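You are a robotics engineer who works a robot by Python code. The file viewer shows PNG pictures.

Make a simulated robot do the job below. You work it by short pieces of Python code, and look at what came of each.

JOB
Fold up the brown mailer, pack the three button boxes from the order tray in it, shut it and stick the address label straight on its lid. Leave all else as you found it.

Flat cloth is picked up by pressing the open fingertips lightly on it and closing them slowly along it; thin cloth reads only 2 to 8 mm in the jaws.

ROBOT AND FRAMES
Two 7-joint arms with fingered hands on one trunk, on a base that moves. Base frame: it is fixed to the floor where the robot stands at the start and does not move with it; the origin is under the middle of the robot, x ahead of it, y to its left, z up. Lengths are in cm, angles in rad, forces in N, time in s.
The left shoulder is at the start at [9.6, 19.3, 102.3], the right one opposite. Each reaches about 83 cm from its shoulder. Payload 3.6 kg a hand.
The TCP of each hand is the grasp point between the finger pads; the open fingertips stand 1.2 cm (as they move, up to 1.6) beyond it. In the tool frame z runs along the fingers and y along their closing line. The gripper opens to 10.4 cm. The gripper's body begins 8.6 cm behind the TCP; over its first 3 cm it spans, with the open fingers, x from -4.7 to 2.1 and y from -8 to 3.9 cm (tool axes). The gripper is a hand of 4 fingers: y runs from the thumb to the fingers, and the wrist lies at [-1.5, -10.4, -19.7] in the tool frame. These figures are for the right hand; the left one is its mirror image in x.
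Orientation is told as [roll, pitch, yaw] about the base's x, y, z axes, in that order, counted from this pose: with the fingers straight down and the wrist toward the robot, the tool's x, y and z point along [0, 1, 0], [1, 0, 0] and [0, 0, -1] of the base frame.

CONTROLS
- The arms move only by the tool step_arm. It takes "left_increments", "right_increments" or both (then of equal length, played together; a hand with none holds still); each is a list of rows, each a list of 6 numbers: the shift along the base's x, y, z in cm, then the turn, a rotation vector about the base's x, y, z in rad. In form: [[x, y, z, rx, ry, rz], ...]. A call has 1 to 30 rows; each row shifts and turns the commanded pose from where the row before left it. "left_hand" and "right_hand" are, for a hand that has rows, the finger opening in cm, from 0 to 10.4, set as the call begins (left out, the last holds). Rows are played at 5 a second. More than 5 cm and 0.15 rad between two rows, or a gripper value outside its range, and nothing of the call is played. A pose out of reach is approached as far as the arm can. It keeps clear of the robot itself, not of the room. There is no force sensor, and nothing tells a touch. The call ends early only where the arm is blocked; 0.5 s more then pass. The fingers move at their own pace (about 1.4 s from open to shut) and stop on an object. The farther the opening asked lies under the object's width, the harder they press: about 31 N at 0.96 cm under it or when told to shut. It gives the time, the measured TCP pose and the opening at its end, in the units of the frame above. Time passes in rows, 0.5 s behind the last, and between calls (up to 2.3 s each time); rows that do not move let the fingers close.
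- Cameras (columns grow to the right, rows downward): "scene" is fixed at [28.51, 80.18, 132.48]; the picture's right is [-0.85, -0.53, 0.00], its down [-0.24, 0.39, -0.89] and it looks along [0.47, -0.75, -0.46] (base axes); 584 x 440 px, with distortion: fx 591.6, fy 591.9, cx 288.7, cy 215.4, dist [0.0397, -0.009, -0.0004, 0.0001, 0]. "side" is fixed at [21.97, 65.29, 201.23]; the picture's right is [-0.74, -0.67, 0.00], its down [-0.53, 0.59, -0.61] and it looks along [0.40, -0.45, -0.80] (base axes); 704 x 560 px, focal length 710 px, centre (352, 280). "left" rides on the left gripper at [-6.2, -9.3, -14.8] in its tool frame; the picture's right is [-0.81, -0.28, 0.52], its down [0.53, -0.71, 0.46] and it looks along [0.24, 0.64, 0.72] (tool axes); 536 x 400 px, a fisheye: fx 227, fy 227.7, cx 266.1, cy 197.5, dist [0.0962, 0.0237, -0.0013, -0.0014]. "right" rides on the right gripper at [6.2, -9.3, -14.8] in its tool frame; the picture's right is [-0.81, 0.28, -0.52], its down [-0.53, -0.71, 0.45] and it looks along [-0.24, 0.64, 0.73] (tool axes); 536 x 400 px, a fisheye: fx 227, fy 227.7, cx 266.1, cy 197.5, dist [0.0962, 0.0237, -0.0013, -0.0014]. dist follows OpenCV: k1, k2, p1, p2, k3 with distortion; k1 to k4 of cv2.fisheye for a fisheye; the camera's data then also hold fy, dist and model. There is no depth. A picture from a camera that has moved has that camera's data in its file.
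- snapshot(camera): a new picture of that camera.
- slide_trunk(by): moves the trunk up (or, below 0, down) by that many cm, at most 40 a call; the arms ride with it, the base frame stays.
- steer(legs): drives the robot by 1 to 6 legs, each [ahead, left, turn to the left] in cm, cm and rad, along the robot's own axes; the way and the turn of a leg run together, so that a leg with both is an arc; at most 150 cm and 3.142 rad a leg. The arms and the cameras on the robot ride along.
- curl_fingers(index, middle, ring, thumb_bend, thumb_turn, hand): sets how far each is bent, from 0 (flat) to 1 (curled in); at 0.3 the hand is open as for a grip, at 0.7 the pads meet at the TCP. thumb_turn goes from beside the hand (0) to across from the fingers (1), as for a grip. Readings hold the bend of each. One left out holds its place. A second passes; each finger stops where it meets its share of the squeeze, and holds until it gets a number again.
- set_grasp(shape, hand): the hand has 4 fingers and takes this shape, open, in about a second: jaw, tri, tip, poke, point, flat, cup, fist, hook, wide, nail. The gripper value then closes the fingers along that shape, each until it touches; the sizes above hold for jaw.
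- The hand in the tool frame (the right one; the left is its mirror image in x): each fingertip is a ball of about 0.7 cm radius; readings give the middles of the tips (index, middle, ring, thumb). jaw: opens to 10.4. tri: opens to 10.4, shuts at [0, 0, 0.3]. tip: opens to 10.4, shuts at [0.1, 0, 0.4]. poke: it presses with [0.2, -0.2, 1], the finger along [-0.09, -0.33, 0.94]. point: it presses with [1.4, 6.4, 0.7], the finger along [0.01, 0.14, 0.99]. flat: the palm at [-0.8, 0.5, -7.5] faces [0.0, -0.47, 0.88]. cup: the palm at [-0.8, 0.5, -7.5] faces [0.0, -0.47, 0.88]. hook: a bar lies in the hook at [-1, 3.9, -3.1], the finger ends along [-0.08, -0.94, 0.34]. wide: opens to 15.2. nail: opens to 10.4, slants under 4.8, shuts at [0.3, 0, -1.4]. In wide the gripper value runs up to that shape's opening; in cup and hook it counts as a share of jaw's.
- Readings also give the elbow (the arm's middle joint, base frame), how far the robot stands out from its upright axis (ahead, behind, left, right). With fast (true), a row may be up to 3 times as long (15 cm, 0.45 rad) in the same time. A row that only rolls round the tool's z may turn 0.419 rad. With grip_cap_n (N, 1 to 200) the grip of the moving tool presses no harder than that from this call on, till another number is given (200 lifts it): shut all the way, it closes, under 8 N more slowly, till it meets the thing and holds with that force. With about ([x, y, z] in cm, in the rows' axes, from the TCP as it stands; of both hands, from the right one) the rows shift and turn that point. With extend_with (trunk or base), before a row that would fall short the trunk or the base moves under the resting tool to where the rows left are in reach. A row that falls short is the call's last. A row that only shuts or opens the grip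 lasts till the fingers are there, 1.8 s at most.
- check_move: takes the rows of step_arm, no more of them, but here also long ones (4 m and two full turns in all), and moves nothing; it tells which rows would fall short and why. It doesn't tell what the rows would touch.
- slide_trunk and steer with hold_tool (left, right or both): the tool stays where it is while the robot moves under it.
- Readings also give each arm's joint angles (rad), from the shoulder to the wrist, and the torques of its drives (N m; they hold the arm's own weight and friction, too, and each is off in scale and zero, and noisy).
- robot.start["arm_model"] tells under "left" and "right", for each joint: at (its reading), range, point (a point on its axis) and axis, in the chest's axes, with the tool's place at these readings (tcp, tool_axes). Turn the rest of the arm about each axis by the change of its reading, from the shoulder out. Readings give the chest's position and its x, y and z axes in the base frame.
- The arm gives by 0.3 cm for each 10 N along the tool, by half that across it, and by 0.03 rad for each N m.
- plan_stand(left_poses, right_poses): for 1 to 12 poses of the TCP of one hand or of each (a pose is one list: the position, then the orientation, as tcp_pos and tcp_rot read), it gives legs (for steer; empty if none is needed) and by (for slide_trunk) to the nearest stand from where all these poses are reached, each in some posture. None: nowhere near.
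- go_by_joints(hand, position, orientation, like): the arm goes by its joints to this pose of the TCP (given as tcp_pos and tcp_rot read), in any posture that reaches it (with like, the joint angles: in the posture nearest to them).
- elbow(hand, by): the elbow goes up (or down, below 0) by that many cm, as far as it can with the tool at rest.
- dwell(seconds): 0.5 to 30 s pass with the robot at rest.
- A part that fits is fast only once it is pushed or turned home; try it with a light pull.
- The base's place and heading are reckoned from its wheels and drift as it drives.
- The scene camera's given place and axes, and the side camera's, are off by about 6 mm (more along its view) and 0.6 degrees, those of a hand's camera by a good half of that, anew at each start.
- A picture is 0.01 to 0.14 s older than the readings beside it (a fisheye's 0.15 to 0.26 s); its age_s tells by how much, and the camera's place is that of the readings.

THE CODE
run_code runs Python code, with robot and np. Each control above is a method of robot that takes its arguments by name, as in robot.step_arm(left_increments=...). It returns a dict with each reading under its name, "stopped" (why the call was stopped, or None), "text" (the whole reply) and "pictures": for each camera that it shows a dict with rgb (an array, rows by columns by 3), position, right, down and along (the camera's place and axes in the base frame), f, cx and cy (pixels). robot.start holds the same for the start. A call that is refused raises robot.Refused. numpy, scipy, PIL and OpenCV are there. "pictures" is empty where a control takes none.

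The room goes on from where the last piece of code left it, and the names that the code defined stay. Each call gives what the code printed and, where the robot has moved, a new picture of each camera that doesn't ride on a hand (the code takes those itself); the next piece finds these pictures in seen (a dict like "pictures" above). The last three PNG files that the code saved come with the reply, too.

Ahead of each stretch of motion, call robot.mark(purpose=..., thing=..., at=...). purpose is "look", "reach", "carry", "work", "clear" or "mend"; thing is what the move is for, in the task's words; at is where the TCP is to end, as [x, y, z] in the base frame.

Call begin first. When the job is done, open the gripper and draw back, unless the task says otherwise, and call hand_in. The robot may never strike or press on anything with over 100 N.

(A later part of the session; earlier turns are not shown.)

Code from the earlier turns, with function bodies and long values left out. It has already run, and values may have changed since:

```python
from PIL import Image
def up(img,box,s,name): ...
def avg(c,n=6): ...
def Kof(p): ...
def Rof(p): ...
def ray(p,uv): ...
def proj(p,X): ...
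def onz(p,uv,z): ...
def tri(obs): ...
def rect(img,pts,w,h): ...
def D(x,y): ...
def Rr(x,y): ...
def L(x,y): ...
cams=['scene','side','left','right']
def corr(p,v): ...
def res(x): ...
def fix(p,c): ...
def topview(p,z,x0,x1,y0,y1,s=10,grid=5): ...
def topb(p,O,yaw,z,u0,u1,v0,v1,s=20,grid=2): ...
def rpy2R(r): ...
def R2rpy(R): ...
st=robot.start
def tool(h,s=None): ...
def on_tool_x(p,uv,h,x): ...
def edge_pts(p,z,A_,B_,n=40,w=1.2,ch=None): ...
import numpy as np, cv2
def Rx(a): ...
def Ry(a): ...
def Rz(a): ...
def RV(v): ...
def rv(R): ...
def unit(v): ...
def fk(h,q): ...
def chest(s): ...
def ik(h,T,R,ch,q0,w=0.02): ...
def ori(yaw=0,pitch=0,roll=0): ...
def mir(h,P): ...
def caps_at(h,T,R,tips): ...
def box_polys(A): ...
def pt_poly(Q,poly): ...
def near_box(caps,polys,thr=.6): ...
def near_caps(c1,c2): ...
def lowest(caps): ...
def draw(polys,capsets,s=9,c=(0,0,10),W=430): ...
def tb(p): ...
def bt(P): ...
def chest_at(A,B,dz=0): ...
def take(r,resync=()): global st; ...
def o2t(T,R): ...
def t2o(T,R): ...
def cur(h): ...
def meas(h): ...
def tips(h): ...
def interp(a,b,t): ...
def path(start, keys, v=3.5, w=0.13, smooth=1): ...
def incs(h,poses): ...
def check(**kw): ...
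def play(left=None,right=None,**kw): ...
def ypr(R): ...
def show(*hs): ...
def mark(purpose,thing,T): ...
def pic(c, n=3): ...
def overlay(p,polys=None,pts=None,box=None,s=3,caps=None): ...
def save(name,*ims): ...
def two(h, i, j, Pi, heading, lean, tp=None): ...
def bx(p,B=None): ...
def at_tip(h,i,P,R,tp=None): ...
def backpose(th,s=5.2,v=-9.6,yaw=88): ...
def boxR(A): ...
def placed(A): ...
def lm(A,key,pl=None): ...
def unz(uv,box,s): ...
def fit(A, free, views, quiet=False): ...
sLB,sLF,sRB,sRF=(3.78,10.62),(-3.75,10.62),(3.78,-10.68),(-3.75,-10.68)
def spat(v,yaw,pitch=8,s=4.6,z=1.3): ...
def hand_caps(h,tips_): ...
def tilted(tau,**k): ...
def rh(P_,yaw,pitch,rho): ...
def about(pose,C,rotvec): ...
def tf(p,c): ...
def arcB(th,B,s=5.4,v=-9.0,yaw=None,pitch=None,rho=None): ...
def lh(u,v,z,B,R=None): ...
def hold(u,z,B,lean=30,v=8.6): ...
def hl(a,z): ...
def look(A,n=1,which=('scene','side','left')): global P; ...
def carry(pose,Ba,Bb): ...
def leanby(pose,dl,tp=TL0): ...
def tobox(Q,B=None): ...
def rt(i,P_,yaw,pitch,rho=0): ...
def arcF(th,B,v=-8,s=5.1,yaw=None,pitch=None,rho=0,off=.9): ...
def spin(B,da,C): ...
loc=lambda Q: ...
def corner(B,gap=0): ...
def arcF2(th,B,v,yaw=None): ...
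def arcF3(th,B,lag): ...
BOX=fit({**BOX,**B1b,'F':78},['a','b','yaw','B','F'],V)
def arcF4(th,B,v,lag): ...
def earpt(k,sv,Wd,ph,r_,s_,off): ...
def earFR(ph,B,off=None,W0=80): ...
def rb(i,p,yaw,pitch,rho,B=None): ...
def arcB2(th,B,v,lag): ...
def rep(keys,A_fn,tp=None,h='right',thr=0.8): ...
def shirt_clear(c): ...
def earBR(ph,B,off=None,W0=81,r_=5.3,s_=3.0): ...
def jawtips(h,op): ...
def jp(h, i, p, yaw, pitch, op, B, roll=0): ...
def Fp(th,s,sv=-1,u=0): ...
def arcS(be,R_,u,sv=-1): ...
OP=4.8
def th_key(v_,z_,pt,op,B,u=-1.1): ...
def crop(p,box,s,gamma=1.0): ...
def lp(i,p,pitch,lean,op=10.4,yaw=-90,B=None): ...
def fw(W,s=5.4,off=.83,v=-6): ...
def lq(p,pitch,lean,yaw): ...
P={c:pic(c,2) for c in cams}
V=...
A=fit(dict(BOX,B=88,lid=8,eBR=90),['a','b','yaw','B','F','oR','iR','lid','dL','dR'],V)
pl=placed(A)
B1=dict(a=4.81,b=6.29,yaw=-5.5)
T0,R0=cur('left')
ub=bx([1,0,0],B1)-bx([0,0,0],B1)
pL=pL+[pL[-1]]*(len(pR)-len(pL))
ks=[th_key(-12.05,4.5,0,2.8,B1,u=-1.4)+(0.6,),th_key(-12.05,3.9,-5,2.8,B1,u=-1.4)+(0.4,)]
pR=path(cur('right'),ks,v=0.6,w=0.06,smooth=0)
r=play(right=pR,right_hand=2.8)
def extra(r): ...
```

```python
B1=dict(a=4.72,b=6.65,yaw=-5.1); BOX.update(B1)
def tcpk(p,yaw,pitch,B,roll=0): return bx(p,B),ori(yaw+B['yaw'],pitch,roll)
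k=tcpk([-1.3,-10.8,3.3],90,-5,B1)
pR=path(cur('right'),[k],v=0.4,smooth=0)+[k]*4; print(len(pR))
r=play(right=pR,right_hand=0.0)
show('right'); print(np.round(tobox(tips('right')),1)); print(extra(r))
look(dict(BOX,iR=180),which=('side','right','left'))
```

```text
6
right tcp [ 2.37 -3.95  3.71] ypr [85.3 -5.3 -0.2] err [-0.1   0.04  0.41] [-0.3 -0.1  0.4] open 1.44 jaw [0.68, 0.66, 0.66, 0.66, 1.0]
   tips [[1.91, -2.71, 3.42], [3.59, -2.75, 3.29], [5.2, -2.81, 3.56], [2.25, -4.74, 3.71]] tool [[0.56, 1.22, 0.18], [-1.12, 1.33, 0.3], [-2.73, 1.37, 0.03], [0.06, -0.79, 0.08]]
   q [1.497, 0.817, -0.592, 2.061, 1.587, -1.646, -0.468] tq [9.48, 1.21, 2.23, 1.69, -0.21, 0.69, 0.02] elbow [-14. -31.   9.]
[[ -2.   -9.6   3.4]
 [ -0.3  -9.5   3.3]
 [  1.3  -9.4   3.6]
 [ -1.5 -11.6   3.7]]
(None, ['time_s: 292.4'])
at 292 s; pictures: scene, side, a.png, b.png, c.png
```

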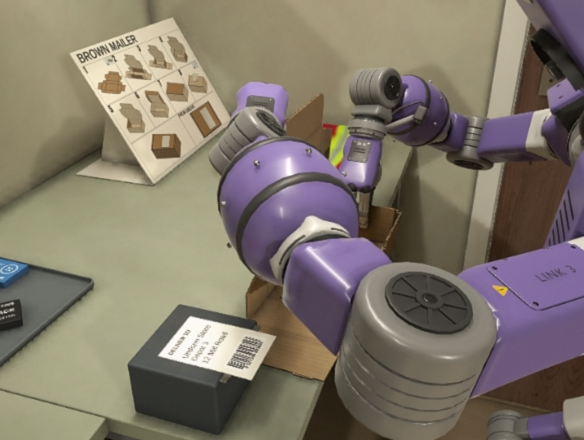

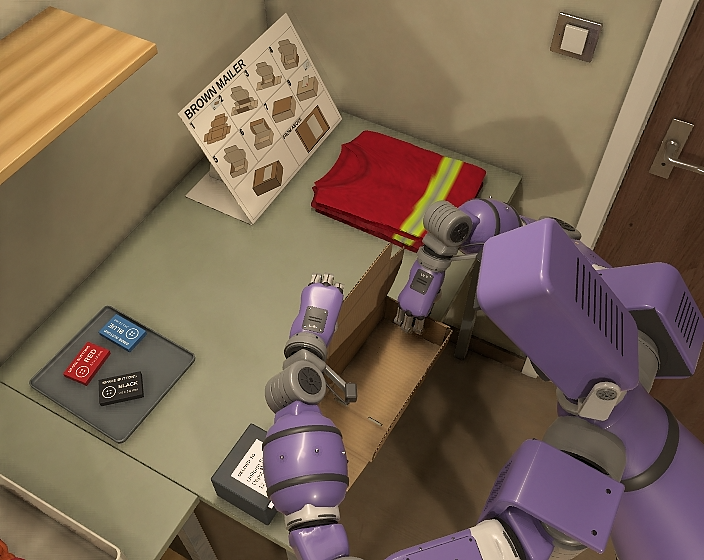

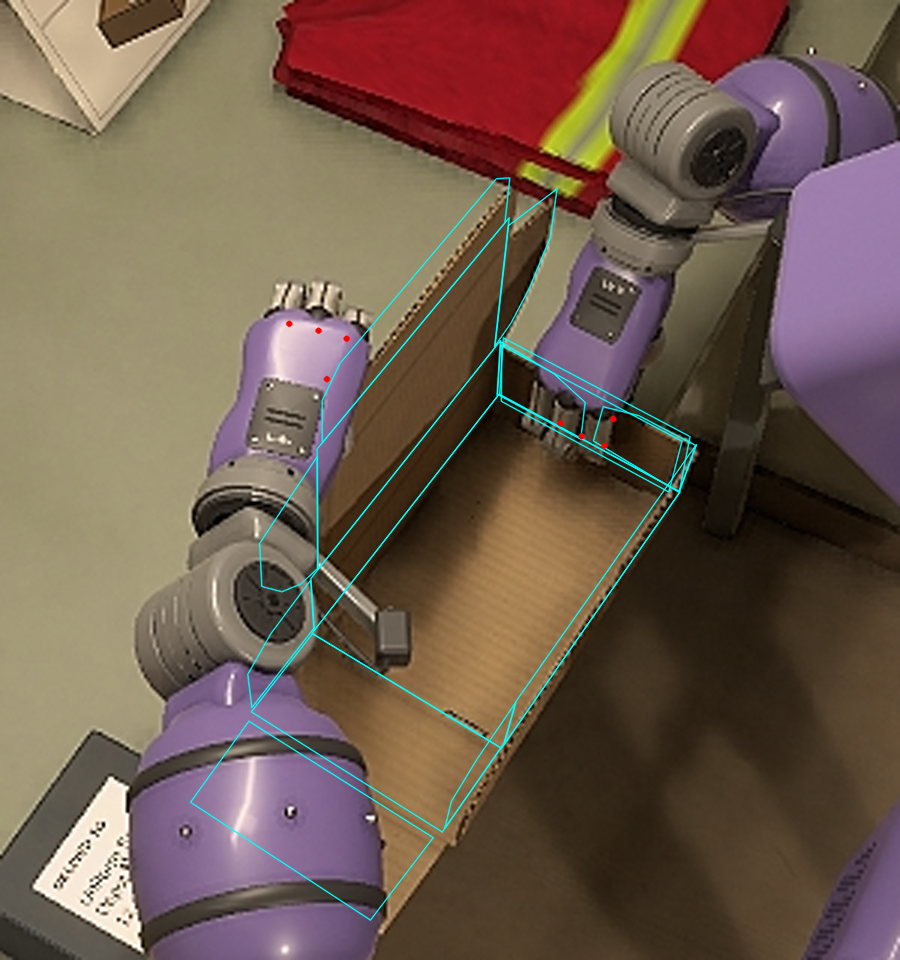

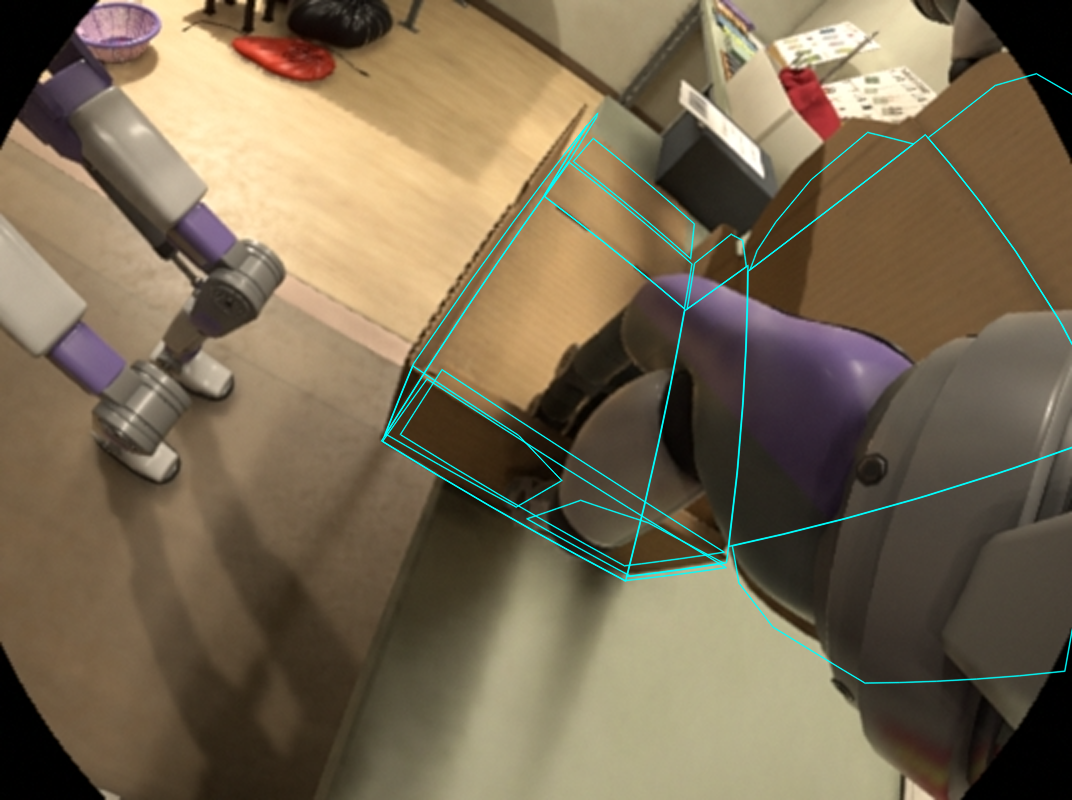

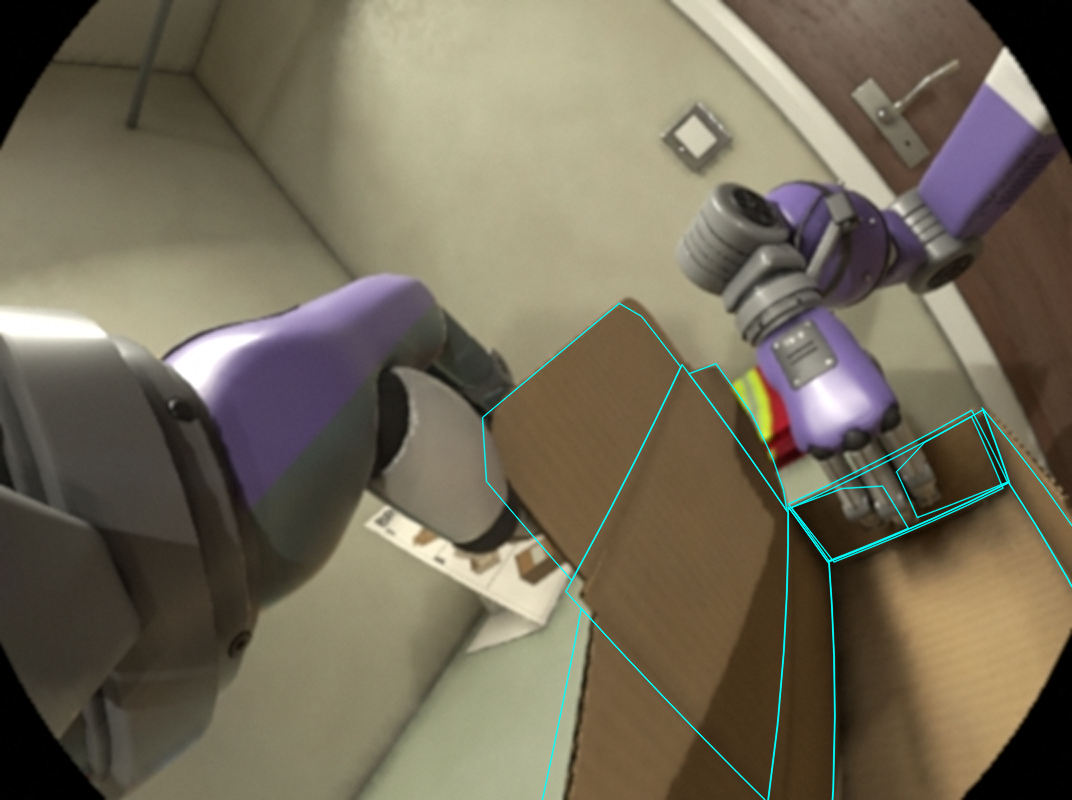

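```python
print(r['text']); print([k for k in r.keys()])
P={c:pic(c,4) for c in cams}
Image.fromarray(crop(P['right'],(180,170,380,300),6,0.55)).save('a.png')
Image.fromarray(crop(P['left'],(385,195,525,295),8,0.5)).save('b.png')
Image.fromarray(crop(P['side'],(375,285,465,355),12,0.5)).save('c.png')
```

```text
time_s: 292.4
left_tcp_pos: [72.08, 14.4, 103.28]
left_tcp_rot: [0.17, -0.784, -1.156]
left_opening: 1.01
left_shape: jaw
left_bend: [0.66, 0.66, 0.66, 0.66, 1.0]
left_fingertips: [[-0.61, 1.16, 0.42], [1.05, 1.24, 0.44], [2.73, 1.33, -0.03], [-0.02, -1.37, 0.34]]
left_joint angles: [-0.82, 2.194, 1.649, 1.841, 2.569, -0.436, -1.007]
left_joint torques: [11.82, 1.27, 6.97, 0.15, 0.37, 0.7, 0.09]
left_elbow: [37.94, 48.83, 105.34]
right_tcp_pos: [64.49, -3.54, 83.9]
right_tcp_rot: [-0.003, 0.093, 1.716]
right_opening: 1.44
right_shape: jaw
right_bend: [0.68, 0.66, 0.66, 0.66, 1.0]
right_fingertips: [[0.56, 1.22, 0.18], [-1.12, 1.33, 0.3], [-2.73, 1.37, 0.03], [0.06, -0.79, 0.08]]
right_joint angles: [1.497, 0.817, -0.592, 2.061, 1.587, -1.646, -0.468]
right_joint torques: [9.48, 1.21, 2.23, 1.69, -0.21, 0.69, 0.02]
right_elbow: [54.76, -33.5, 89.61]
right joints allow a turn about the tool's z of: [2.967, -2.793]
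trunk travel left (down, up): [-25.6, 28.0]
robot x, y, heading: [18.14, 0.35, 0.224]
stands out: [59.5, 29.1, 49.7, 48.7]
chest position: [25.85, 2.08, 104.07]
chest axes: [[0.7843, 0.178, -0.5943], [-0.2214, 0.9752, 0.0], [0.5796, 0.1315, 0.8042]]
['stopped', 'text', 'time_s', 'left_tcp_pos', 'left_tcp_rot', 'left_opening', 'left_shape', 'left_bend', 'left_fingertips', 'left_joint angles', 'left_joint torques', 'left_elbow', 'right_tcp_pos', 'right_tcp_rot', 'right_opening', 'right_shape', 'right_bend', 'right_fingertips', 'right_joint angles', 'right_joint torques', 'right_elbow', "right joints allow a turn about the tool's z of", 'trunk travel left (down, up)', 'robot x, y, heading', 'stands out', 'chest position', 'chest axes', 'pictures']
at 292 s; pictures: a.png, b.png, c.png
```

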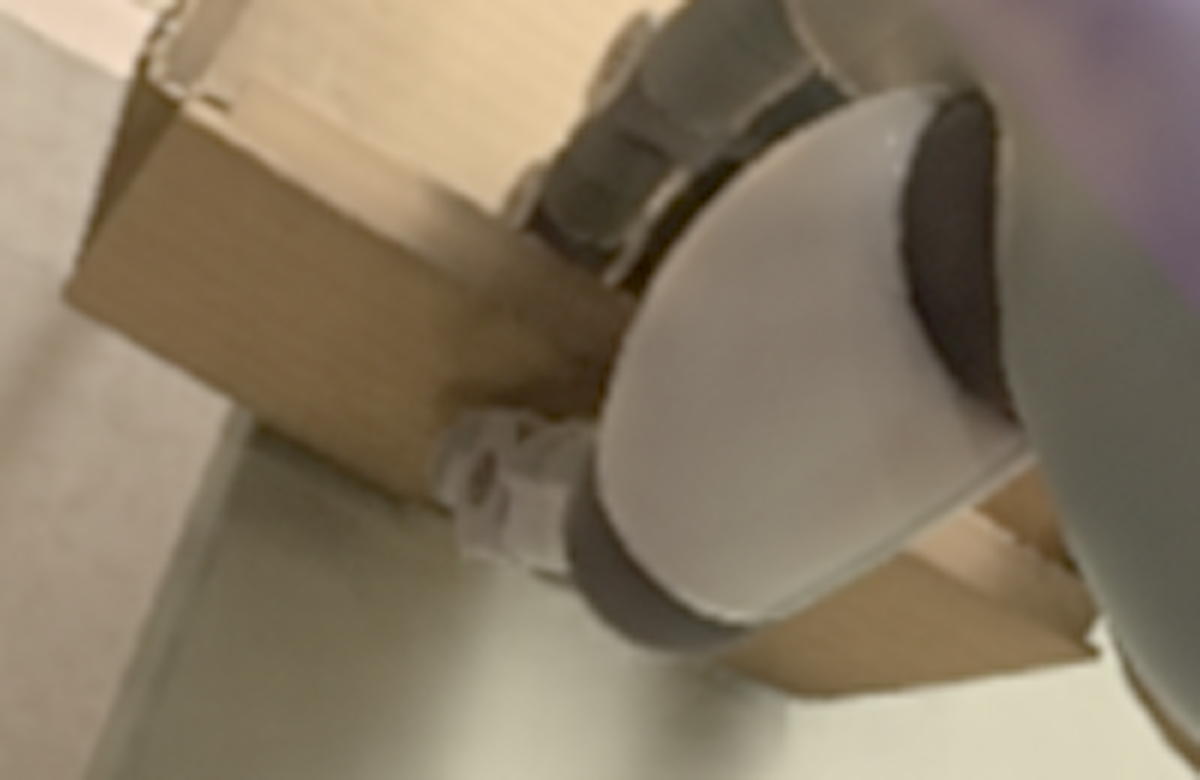

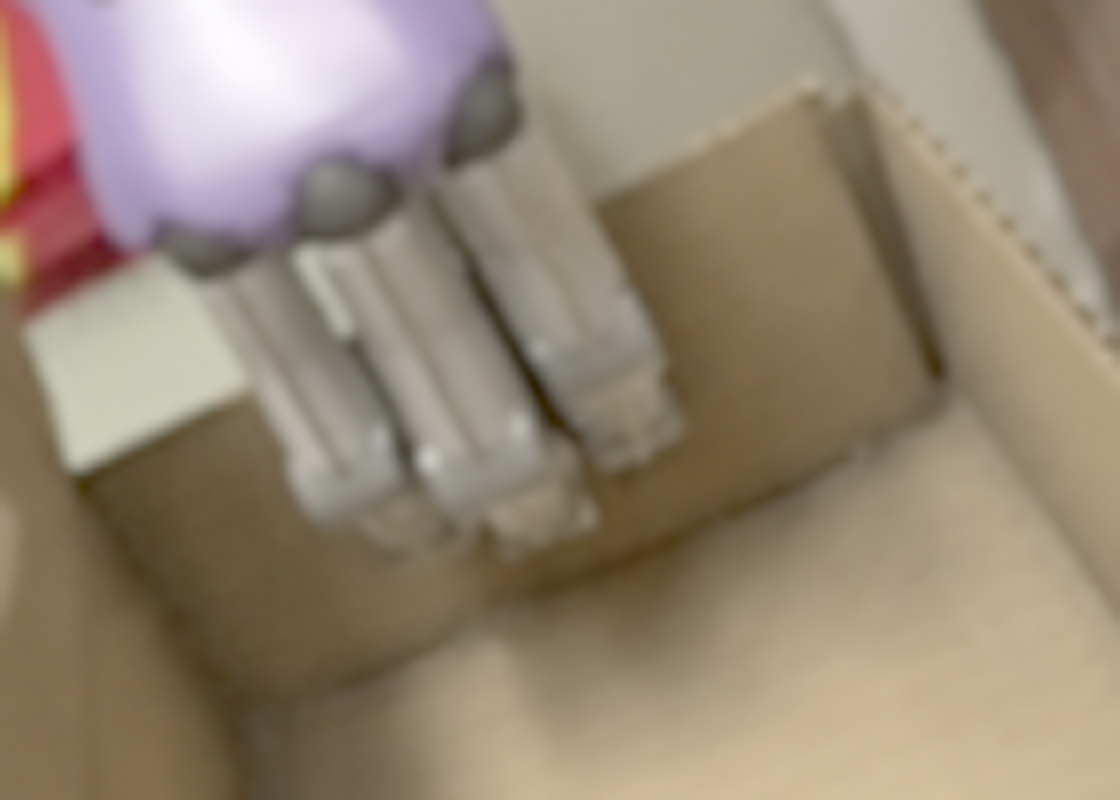

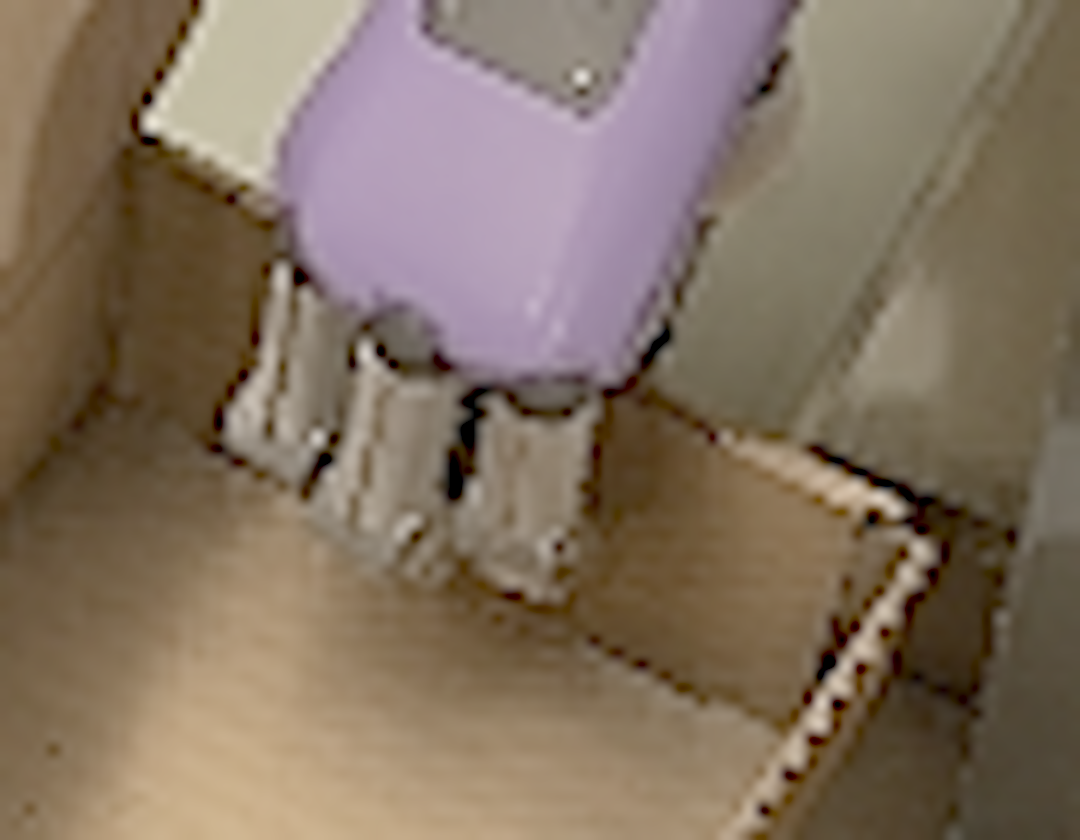

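```python
for h in ['left','right']:
    m=robot.start['arm_model'][h]
    print(h)
    for k in m: print('  ',k,np.round(m[k],2).tolist() if k!='slides' else m[k])
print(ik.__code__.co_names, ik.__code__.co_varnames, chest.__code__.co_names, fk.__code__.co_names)
print(fk('left',st['left_joint angles']), chest(st))
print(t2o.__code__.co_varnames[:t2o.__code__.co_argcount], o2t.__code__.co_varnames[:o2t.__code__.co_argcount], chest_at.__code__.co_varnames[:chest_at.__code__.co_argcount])
```

```text
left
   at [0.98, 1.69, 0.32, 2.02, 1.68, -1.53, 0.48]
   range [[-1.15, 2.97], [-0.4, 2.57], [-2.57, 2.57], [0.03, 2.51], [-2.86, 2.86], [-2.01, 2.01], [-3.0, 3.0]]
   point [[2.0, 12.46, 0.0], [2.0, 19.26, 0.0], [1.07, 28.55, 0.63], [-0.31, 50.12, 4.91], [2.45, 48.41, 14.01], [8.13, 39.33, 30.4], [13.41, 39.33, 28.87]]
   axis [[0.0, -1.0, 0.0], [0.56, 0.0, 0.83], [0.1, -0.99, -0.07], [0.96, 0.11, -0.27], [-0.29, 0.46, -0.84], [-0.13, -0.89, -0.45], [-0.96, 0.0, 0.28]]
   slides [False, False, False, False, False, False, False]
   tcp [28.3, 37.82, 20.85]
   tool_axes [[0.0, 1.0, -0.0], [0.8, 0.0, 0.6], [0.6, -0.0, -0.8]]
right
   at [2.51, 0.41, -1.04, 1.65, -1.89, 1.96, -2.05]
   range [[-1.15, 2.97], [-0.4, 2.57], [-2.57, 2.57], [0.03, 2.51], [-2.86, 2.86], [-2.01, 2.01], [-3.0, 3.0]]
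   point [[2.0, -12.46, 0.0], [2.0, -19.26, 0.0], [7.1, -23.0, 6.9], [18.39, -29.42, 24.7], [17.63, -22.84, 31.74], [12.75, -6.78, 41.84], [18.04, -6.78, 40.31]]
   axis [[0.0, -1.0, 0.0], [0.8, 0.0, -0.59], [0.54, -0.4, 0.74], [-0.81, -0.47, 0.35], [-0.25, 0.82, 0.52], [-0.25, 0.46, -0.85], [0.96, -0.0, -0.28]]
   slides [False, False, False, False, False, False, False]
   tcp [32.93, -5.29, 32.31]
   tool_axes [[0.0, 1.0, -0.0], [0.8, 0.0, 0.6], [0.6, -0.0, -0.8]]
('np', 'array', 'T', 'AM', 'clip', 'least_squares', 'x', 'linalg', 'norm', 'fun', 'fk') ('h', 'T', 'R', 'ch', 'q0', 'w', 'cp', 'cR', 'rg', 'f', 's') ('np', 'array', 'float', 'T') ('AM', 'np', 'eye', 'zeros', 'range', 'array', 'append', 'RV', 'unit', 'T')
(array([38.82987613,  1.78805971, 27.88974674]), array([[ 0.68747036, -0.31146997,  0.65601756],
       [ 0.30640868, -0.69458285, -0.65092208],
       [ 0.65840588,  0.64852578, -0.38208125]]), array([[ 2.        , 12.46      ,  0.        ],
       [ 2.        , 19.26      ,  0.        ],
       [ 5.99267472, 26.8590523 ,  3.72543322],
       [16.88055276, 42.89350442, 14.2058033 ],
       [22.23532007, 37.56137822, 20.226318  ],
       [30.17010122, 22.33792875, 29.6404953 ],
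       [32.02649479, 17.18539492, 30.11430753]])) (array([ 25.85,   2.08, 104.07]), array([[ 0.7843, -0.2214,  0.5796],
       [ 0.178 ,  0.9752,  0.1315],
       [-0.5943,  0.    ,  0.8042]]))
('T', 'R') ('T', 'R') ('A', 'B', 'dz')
at 292 s; pictures: none, as the robot has not moved
```

```python
B2=dict(a=5.3,b=1.5,yaw=8)
print(np.round(ori(0,0,-60),2))
def widetips(op):
    g=op/2+0.75; z=np.interp(g,[0,3,6,8.35],[.35,.42,.3,-1.25])
    return np.array([[-0.6,g,z],[1.1,g,z+.3],[2.8,g,z-.3],[0,-g,z-.1]])
def earp(v,z,B,u=0,lam=30): return tcpk([u,v,z],0,0,B,-(90-lam))
def printer_clear(c):
    best=(99,None)
    for nm,p,q,r_ in c:
        for t in np.linspace(0,1,7):
            x=p+(q-p)*t
            d1=np.array([max(8.3-x[0],0,x[0]-20.2),max(32.4-x[1],0,x[1]-44),max(x[2]-7.4,0)])
            d2=np.array([max(4.5-x[0],0,x[0]-17),max(34.3-x[1],0,x[1]-42.5),abs(x[2]-7.4)])
            dd=min(np.linalg.norm(d1),np.linalg.norm(d2))-r_
            if dd<best[0]: best=(round(float(dd),1),nm)
    return best
def table_clear(c): return round(float(min(min(np.hypot(max(-x[0],0),max(x[2],0))-r_ for x in [p+(q-p)*t for t in np.linspace(0,1,6)]) for nm,p,q,r_ in c)),1)
A2=dict(B2,F=85,B=86,lid=2,oR=90,iR=180,eFR=90,eBR=90,dR=3)
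EP=[(earp(21,5.5,B2),15.2,0),(earp(16,3.4,B2),15.2,0),(earp(15.5,3.5,B2),5.2,58),(earp(11.8,3.7,B2),5.2,92),(earp(7.3,3.7,B2),5.2,143)]
for k,op,ph in EP:
    tp=widetips(op); c=caps_at('left',k[0],k[1],tp)
    print(np.round(tobox(k[0]+(k[1]@tp.T).T,B2),1).tolist(),printer_clear(c),table_clear(c),near_box(c,placed(dict(A2,eFL=ph,eBL=ph)),1.2))
pickL=[jp('left',1,[-3.5,24.5,5],-78,42,OP,B2),jp('left',1,[-5.2,28.2,1.5],-76,55,OP,B2),jp('left',1,[-5,27.2,-2.6],-76,58,OP,B2),jp('left',1,[-5,23.2,-3],-76,58,OP,B2)]
liftL=[jp('left',1,arcS(b_,R_,u,1),-yw,pt,OP,B2) for b_,R_,u,yw,pt in [(8,11.9,-4.9,76,57),(28,11.5,-4.4,79,52),(48,11.2,-2.6,85,46),(70,11.0,-0.8,90,42),(84,10.9,0,90,40)]]
rollL=[jp('left',3,[-1.2,v_,z_],-90,pt,OP,B2) for v_,z_,pt in [(12.5,5.2,36),(12,4.8,17),(12,4.6,3),(12,3.6,-5)]]
for k in pickL+liftL+rollL:
    c=caps_at('left',k[0],k[1],jawtips('left',OP)); print(printer_clear(c),table_clear(c),end='; ')
out=[lq([9.5,6,23.5],45,10,-70),lq([10,14,25],45,10,-70),(bx([0,24,20],B1),ori(-40,25,-25))]
print(); check(left=out+[e[0] for e in EP]+[earp(17,5,B2)]+pickL+liftL+rollL)
```

```text
[[ 0.    1.    0.  ]
 [ 0.5   0.   -0.87]
 [-0.87  0.   -0.5 ]]
[[8.3, 21.8, 6.6], [8.4, 22.4, 5.0], [8.3, 23.7, 3.9], [-8.3, 22.2, 6.2]] (1.4, 'palm') 3.1 {}
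[[8.3, 16.8, 4.5], [8.4, 17.4, 2.9], [8.3, 18.7, 1.8], [-8.4, 17.2, 4.1]] (5.6, 'palm') 1.0 {('index2', 'eBL'): -0.3, ('middle2', 'eBL'): 0.2, ('ring2', 'eBL'): 0.8, ('thumb2', 'eFL'): -0.5}
[[3.3, 14.8, 3.8], [3.4, 15.4, 2.2], [3.3, 16.8, 1.0], [-3.3, 15.2, 3.3]] (6.0, 'palm') 0.3 {('index2', 'eBL'): 0.4, ('middle2', 'eBL'): 1.0, ('ring2', 'oL'): 0.2, ('ring2', 'iL'): 0.8, ('thumb2', 'eFL'): 0.7}
[[3.3, 11.1, 4.0], [3.4, 11.7, 2.4], [3.4, 13.1, 1.2], [-3.3, 11.5, 3.5]] (9.0, 'flange') 0.5 {('index2', 'eBL'): -0.4, ('middle2', 'eBL'): 0.2, ('ring2', 'oL'): 0.4, ('thumb2', 'eFL'): -0.1}
[[3.3, 6.6, 4.0], [3.3, 7.2, 2.4], [3.3, 8.6, 1.2], [-3.4, 7.0, 3.5]] (11.1, 'wrist') 0.5 {('index1', 'eBL'): 1.0, ('index2', 'eBL'): -0.1, ('middle1', 'eBL'): 0.6, ('middle2', 'eBL'): 0.2, ('ring2', 'base'): 0.4, ('ring2', 'eBL'): 1.0, ('thumb2', 'eFL'): 0.1}
(6.1, 'palm') 3.5; (7.4, 'ring1') 2.2; (9.2, 'ring1') 1.3; (9.3, 'palm') 0.7; (7.3, 'palm') 1.7; (6.8, 'palm') 3.6; (4.7, 'wrist') 3.7; (4.6, 'wrist') 5.6; (5.5, 'wrist') 6.2; (5.1, 'wrist') 4.4; (11.3, 'wrist') 4.0; (15.2, 'wrist') 3.8; (16.6, 'wrist') 2.2; 
left left hand would fall short: row 10, 11, 12, 13, 14, 15, 16, 17, 18, 19 (row 10: joint 1, 7 at its end (1 is at the shoulder); short by 6.9 cm and 0.89 rad; another posture of the arm reaches the last pose; with extend_with the robot looks for a place from which the rows are in reach)
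left fingertips at the last pose, as now bent (base frame): [[61.9, 9.0, 83.3], [63.4, 9.7, 83.3], [65.0, 10.1, 83.7], [61.5, 11.7, 83.6]]
at 292 s; pictures: scene, side
```

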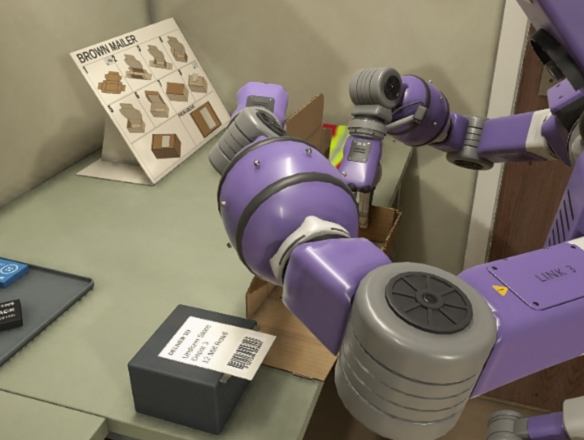

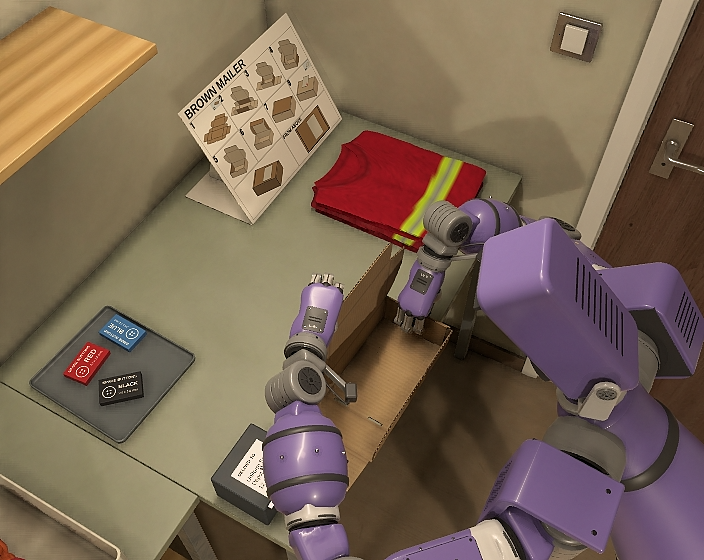

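```python
def sol(h,k,q0,w=0.02,ch=None):
    To,Ro=t2o(k[0],k[1]); return ik(h,To,Ro,ch or chest(st),np.array(q0,float),w)
def fkt(h,q,ch=None):
    cp,cR=ch or chest(st); T,R,pts=fk(h,q); Tt,Rt=o2t(cp+cR@T,cR@R)
    return Tt,Rt,np.array([o2t(cp+cR@p,np.eye(3))[0] for p in pts])
print(sol('left',cur('left'),st['left_joint angles']))
print(np.round(fkt('left',st['left_joint angles'])[0],1),np.round(cur('left')[0],1))
rng=np.random.default_rng(0)
rgL=np.array(robot.start['arm_model']['left']['range'])
def allsol(h,k,n=40,ch=None):
    out=[]
    for i in range(n):
        q0=rng.uniform(rgL[:,0],rgL[:,1]); s_=sol(h,k,q0,0.002,ch); q=s_[0]
        T,R,pts=fkt(h,q,ch)
        if np.linalg.norm(T-k[0])<0.3 and np.linalg.norm(rv(R@k[1].T))<0.02: out.append((q,pts[3]))
    out.sort(key=lambda x:x[0][0]); return out
for nm,k in [('ear0',EP[0][0]),('ear4',EP[4][0]),('pick',pickL[3]),('roll',rollL[2])]:
    print(nm)
    for q,e in allsol('left',k,24): print('   ',np.round(q,2).tolist(),np.round(e).tolist())
```

```text
(array([-0.82719071,  2.19134305,  1.65046434,  1.84758471,  2.56856041,
       -0.43139298, -1.01343819]), np.float64(5.418234326575518e-07), array([[ 24.659956  ,  14.586992  , 102.8814    ],
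       [ 23.154436  ,  21.218352  , 102.8814    ],
       [ 26.74415272,  29.84017662, 103.46335891],
       [ 37.77026104,  48.82596356, 105.31284909],
       [ 46.63548209,  45.33812534, 106.92729791],
       [ 61.65329465,  33.08703317, 109.71436746],
       [ 64.52072489,  28.45181957, 108.997125  ]]))
[13.8 11.8 23.2] [13.7 11.8 23. ]
ear0
    [-0.94, 1.63, 1.19, 2.48, -2.83, 0.33, -0.86] [-28.0, 60.0, 22.0]
    [-0.13, 1.72, 0.33, 2.48, -0.04, -0.31, 2.68] [-26.0, 60.0, 25.0]
    [-0.02, 1.8, 0.18, 2.48, -0.29, -0.32, 2.97] [-25.0, 60.0, 27.0]
    [0.02, 1.86, 0.12, 2.48, 2.7, 0.35, 0.01] [-24.0, 59.0, 29.0]
    [0.02, 1.87, 0.11, 2.48, 2.67, 0.35, 0.04] [-24.0, 59.0, 29.0]
    [0.47, 1.1, -0.01, 2.48, 0.98, -0.66, 1.4] [-32.0, 57.0, 8.0]
    [0.47, 1.01, 0.03, 2.48, -2.12, 0.74, -1.82] [-32.0, 56.0, 6.0]
    [0.5, 0.79, 0.11, 2.48, -2.08, 0.95, -1.98] [-32.0, 52.0, 1.0]
    [0.5, 1.28, -0.12, 2.48, -2.29, 0.51, -1.54] [-31.0, 59.0, 13.0]
    [0.51, 0.71, 0.14, 2.48, 1.07, -1.02, 1.11] [-32.0, 50.0, -1.0]
    [0.57, 0.43, 0.23, 2.48, 1.06, -1.29, 0.95] [-31.0, 43.0, -5.0]
    [0.57, 0.42, 0.23, 2.48, 1.06, -1.3, 0.94] [-31.0, 43.0, -6.0]
    [0.59, 0.35, 0.26, 2.48, -2.09, 1.37, -2.24] [-31.0, 41.0, -6.0]
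    [0.86, -0.28, 0.57, 2.48, -2.32, 1.96, -2.67] [-23.0, 22.0, -6.0]
    [0.9, 1.48, -0.61, 2.48, 0.54, -0.37, 2.01] [-29.0, 60.0, 19.0]
    [1.61, 1.52, -1.35, 2.48, 0.39, -0.34, 2.18] [-28.0, 60.0, 21.0]
    [1.83, 1.52, -1.57, 2.48, -2.78, 0.33, -0.92] [-28.0, 60.0, 21.0]
    [2.25, 1.51, -2.0, 2.48, 0.3, -0.32, 2.29] [-28.0, 60.0, 22.0]
    [2.3, 1.51, -2.05, 2.48, 0.29, -0.32, 2.3] [-28.0, 60.0, 22.0]
    [2.76, -0.34, 2.53, 2.48, -0.91, -1.82, -1.62] [-6.0, 21.0, 36.0]
ear4
    [-1.12, 2.2, 1.32, 2.43, 0.03, -0.82, 2.65] [-12.0, 53.0, 18.0]
    [-1.1, 2.2, 1.3, 2.43, 0.02, -0.82, 2.67] [-12.0, 53.0, 19.0]
    [-1.05, 2.21, 1.24, 2.43, -0.0, -0.82, 2.72] [-12.0, 53.0, 19.0]
    [-0.98, 2.23, 1.17, 2.43, -0.04, -0.82, 2.78] [-11.0, 53.0, 21.0]
    [-0.82, 2.28, 0.99, 2.43, -0.11, -0.83, 2.95] [-10.0, 52.0, 24.0]
    [0.79, 0.39, -0.41, 2.43, -2.65, 1.17, -1.82] [-25.0, 40.0, -6.0]
    [0.8, 0.41, -0.42, 2.43, 0.49, -1.16, 1.34] [-25.0, 41.0, -6.0]
    [1.12, 0.78, -0.82, 2.43, 0.38, -0.96, 1.84] [-20.0, 50.0, 3.0]
    [1.14, 0.8, -0.85, 2.43, 0.37, -0.95, 1.87] [-19.0, 50.0, 3.0]
    [1.29, 0.87, -1.01, 2.43, -2.83, 0.9, -1.12] [-18.0, 52.0, 6.0]
    [1.29, 0.87, -1.01, 2.43, -2.83, 0.9, -1.12] [-18.0, 52.0, 6.0]
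    [1.31, 0.88, -1.04, 2.43, 0.3, -0.9, 2.05] [-17.0, 52.0, 7.0]
    [1.46, 0.93, -1.21, 2.43, 0.24, -0.87, 2.19] [-16.0, 53.0, 9.0]
    [1.63, 0.95, -1.39, 2.43, 0.18, -0.85, 2.32] [-15.0, 53.0, 12.0]
    [1.85, 0.96, -1.63, 2.43, 0.1, -0.83, 2.5] [-13.0, 53.0, 15.0]
    [1.96, 0.95, -1.75, 2.43, 0.05, -0.82, 2.6] [-13.0, 53.0, 17.0]
pick
    [-1.12, 1.8, 0.75, 1.99, -2.47, -0.96, -2.95] [-24.0, 59.0, 19.0]
    [-0.9, 1.88, 0.46, 1.99, 0.79, 1.04, 0.09] [-21.0, 59.0, 21.0]
    [0.18, 1.0, -0.11, 1.99, -0.35, 0.84, 1.1] [-37.0, 56.0, 6.0]
    [0.18, 0.69, 0.12, 1.99, 2.38, -1.02, -1.69] [-40.0, 50.0, -0.0]
    [0.2, 0.59, 0.18, 1.99, -0.87, 1.1, 1.54] [-40.0, 47.0, -2.0]
    [0.21, 1.1, -0.2, 1.99, -0.2, 0.81, 0.97] [-36.0, 57.0, 8.0]
    [0.22, 0.51, 0.23, 1.99, 2.2, -1.16, -1.55] [-41.0, 45.0, -3.0]
    [0.35, 1.26, -0.46, 1.99, 0.08, 0.8, 0.71] [-33.0, 59.0, 12.0]
    [0.44, 1.31, -0.59, 1.99, 0.17, 0.81, 0.63] [-32.0, 59.0, 13.0]
    [0.46, 1.31, -0.61, 1.99, 0.18, 0.81, 0.62] [-32.0, 59.0, 13.0]
    [0.47, -0.03, 0.62, 1.99, 1.79, -1.74, -1.29] [-35.0, 30.0, -8.0]
    [0.49, 1.32, -0.65, 1.99, 0.2, 0.81, 0.6] [-31.0, 59.0, 13.0]
    [0.8, 1.38, -1.01, 1.99, 0.34, 0.84, 0.48] [-29.0, 60.0, 15.0]
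    [0.94, 1.4, -1.17, 1.99, -2.76, -0.85, -2.7] [-29.0, 60.0, 15.0]
    [1.23, 1.41, -1.5, 1.99, 0.46, 0.87, 0.37] [-28.0, 60.0, 16.0]
    [1.6, 1.4, -1.9, 1.99, 0.54, 0.9, 0.3] [-26.0, 60.0, 17.0]
roll
    [-0.48, 2.47, 1.07, 2.06, 2.01, -0.56, -0.31] [-8.0, 47.0, 33.0]
    [-0.47, 2.47, 1.06, 2.06, -1.11, 0.55, 2.82] [-8.0, 47.0, 33.0]
    [-0.39, 2.51, 0.97, 2.06, 2.13, -0.49, -0.39] [-9.0, 46.0, 35.0]
    [-0.35, 2.54, 0.91, 2.06, -0.93, 0.44, 2.69] [-9.0, 45.0, 36.0]
    [1.33, 0.12, -0.35, 2.06, 1.09, -1.98, -0.34] [-10.0, 32.0, 1.0]
    [1.38, 0.22, -0.44, 2.06, -1.97, 1.87, 2.85] [-10.0, 35.0, 2.0]
    [1.43, 0.33, -0.53, 2.06, 1.25, -1.75, -0.24] [-9.0, 38.0, 4.0]
    [1.89, 0.7, -1.14, 2.06, 1.55, -1.19, -0.14] [-8.0, 47.0, 16.0]
    [1.97, 0.72, -1.24, 2.06, 1.58, -1.12, -0.14] [-7.0, 48.0, 18.0]
    [2.3, 0.75, -1.63, 2.06, -1.4, 0.85, 2.97] [-8.0, 49.0, 25.0]
    [2.3, 0.75, -1.63, 2.06, -1.4, 0.85, 2.97] [-8.0, 49.0, 25.0]
    [2.3, 0.75, -1.63, 2.06, -1.4, 0.85, 2.97] [-8.0, 49.0, 25.0]
    [2.45, 0.74, -1.81, 2.06, -1.31, 0.74, 2.94] [-8.0, 48.0, 28.0]
    [2.49, 0.73, -1.86, 2.06, -1.29, 0.7, 2.92] [-8.0, 48.0, 29.0]
    [2.52, 0.72, -1.9, 2.06, -1.26, 0.68, 2.91] [-8.0, 48.0, 30.0]
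    [2.9, 0.52, -2.37, 2.06, 2.51, -0.35, -0.7] [-9.0, 43.0, 39.0]
at 292 s; pictures: none, as the robot has not moved
```

```python
kp=tcpk([-1.3,-10.8,1.9],90,-9,B1)
pR=path(cur('right'),[kp],v=0.4,smooth=0)+[kp]*5
Bl=dict(a=5.1,b=5.8,yaw=-9.4)
out=[lp(0,[10.5,6.5,23.6],45,10,1.0,-70,Bl)+(1.2,),lp(0,[11,13.5,25],45,10,1.0,-70,Bl)+(2.5,),lp(0,[7,18,25],42,5,1.0,-65,Bl)+(2.5,)]
pL=[cur('left')]*4+path(cur('left'),out,smooth=0)
n=max(len(pL),len(pR)); pR=pR+[kp]*(n-len(pR)); pL=pL+[pL[-1]]*(n-len(pL)); print(n)
mark('work','tabs of the right inner wall',kp[0])
r=play(left=pL,right=pR)
show(); print(np.round(tobox(tips('right')),2)); print(extra(r))
P={c:pic(c,3) for c in cams}
Image.fromarray(crop(P['right'],(180,170,380,300),6,0.55)).save('a.png')
Image.fromarray(crop(P['left'],(0,0,536,400),2,0.6)).save('b.png')
Image.fromarray(crop(P['side'],(375,285,465,355),12,0.5)).save('c.png')
```

```text
13
left tcp [15.37 23.74 24.65] ypr [-74.2  42.2   5. ] err [0.2  0.03 0.13] [-0.2 -0.   0.2] open 0.99 jaw [0.66, 0.66, 0.66, 0.66, 1.0]
   tips [[15.14, 22.45, 25.08], [16.73, 22.92, 25.23], [18.2, 23.7, 25.74], [15.17, 24.51, 23.5]] tool [[-0.61, 1.16, 0.42], [1.05, 1.24, 0.44], [2.73, 1.33, -0.03], [-0.01, -1.37, 0.32]]
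   q [-0.833, 2.042, 1.74, 1.63, 2.66, -0.806, -1.065] tq [11.09, 0.88, 6.96, -0.18, 0.66, 0.63, 0.01] elbow [-16.  56.  25.]
right tcp [ 2.46 -3.84  3.57] ypr [85.  -8.9 -0.7] err [-0.01  0.16  1.67] [ 0.1 -0.7  0.2] open 1.28 jaw [0.7, 0.69, 0.68, 0.66, 1.0]
   tips [[1.97, -2.82, 3.18], [3.57, -2.89, 3.31], [5.28, -2.99, 3.55], [2.33, -4.62, 3.61]] tool [[0.58, 1.02, 0.23], [-1.02, 1.07, 0.11], [-2.74, 1.08, -0.11], [0.06, -0.79, 0.08]]
   q [1.529, 0.796, -0.634, 2.065, 1.539, -1.681, -0.44] tq [2.44, 1.78, -3.28, 0.06, -1.18, -0.38, -0.01] elbow [-13. -30.  10.]
[[ -1.9   -9.68   3.18]
 [ -0.3   -9.6    3.31]
 [  1.42  -9.55   3.55]
 [ -1.38 -11.44   3.61]]
(None, ['time_s: 296.1'])
at 296 s; pictures: scene, side, a.png, b.png, c.png
```

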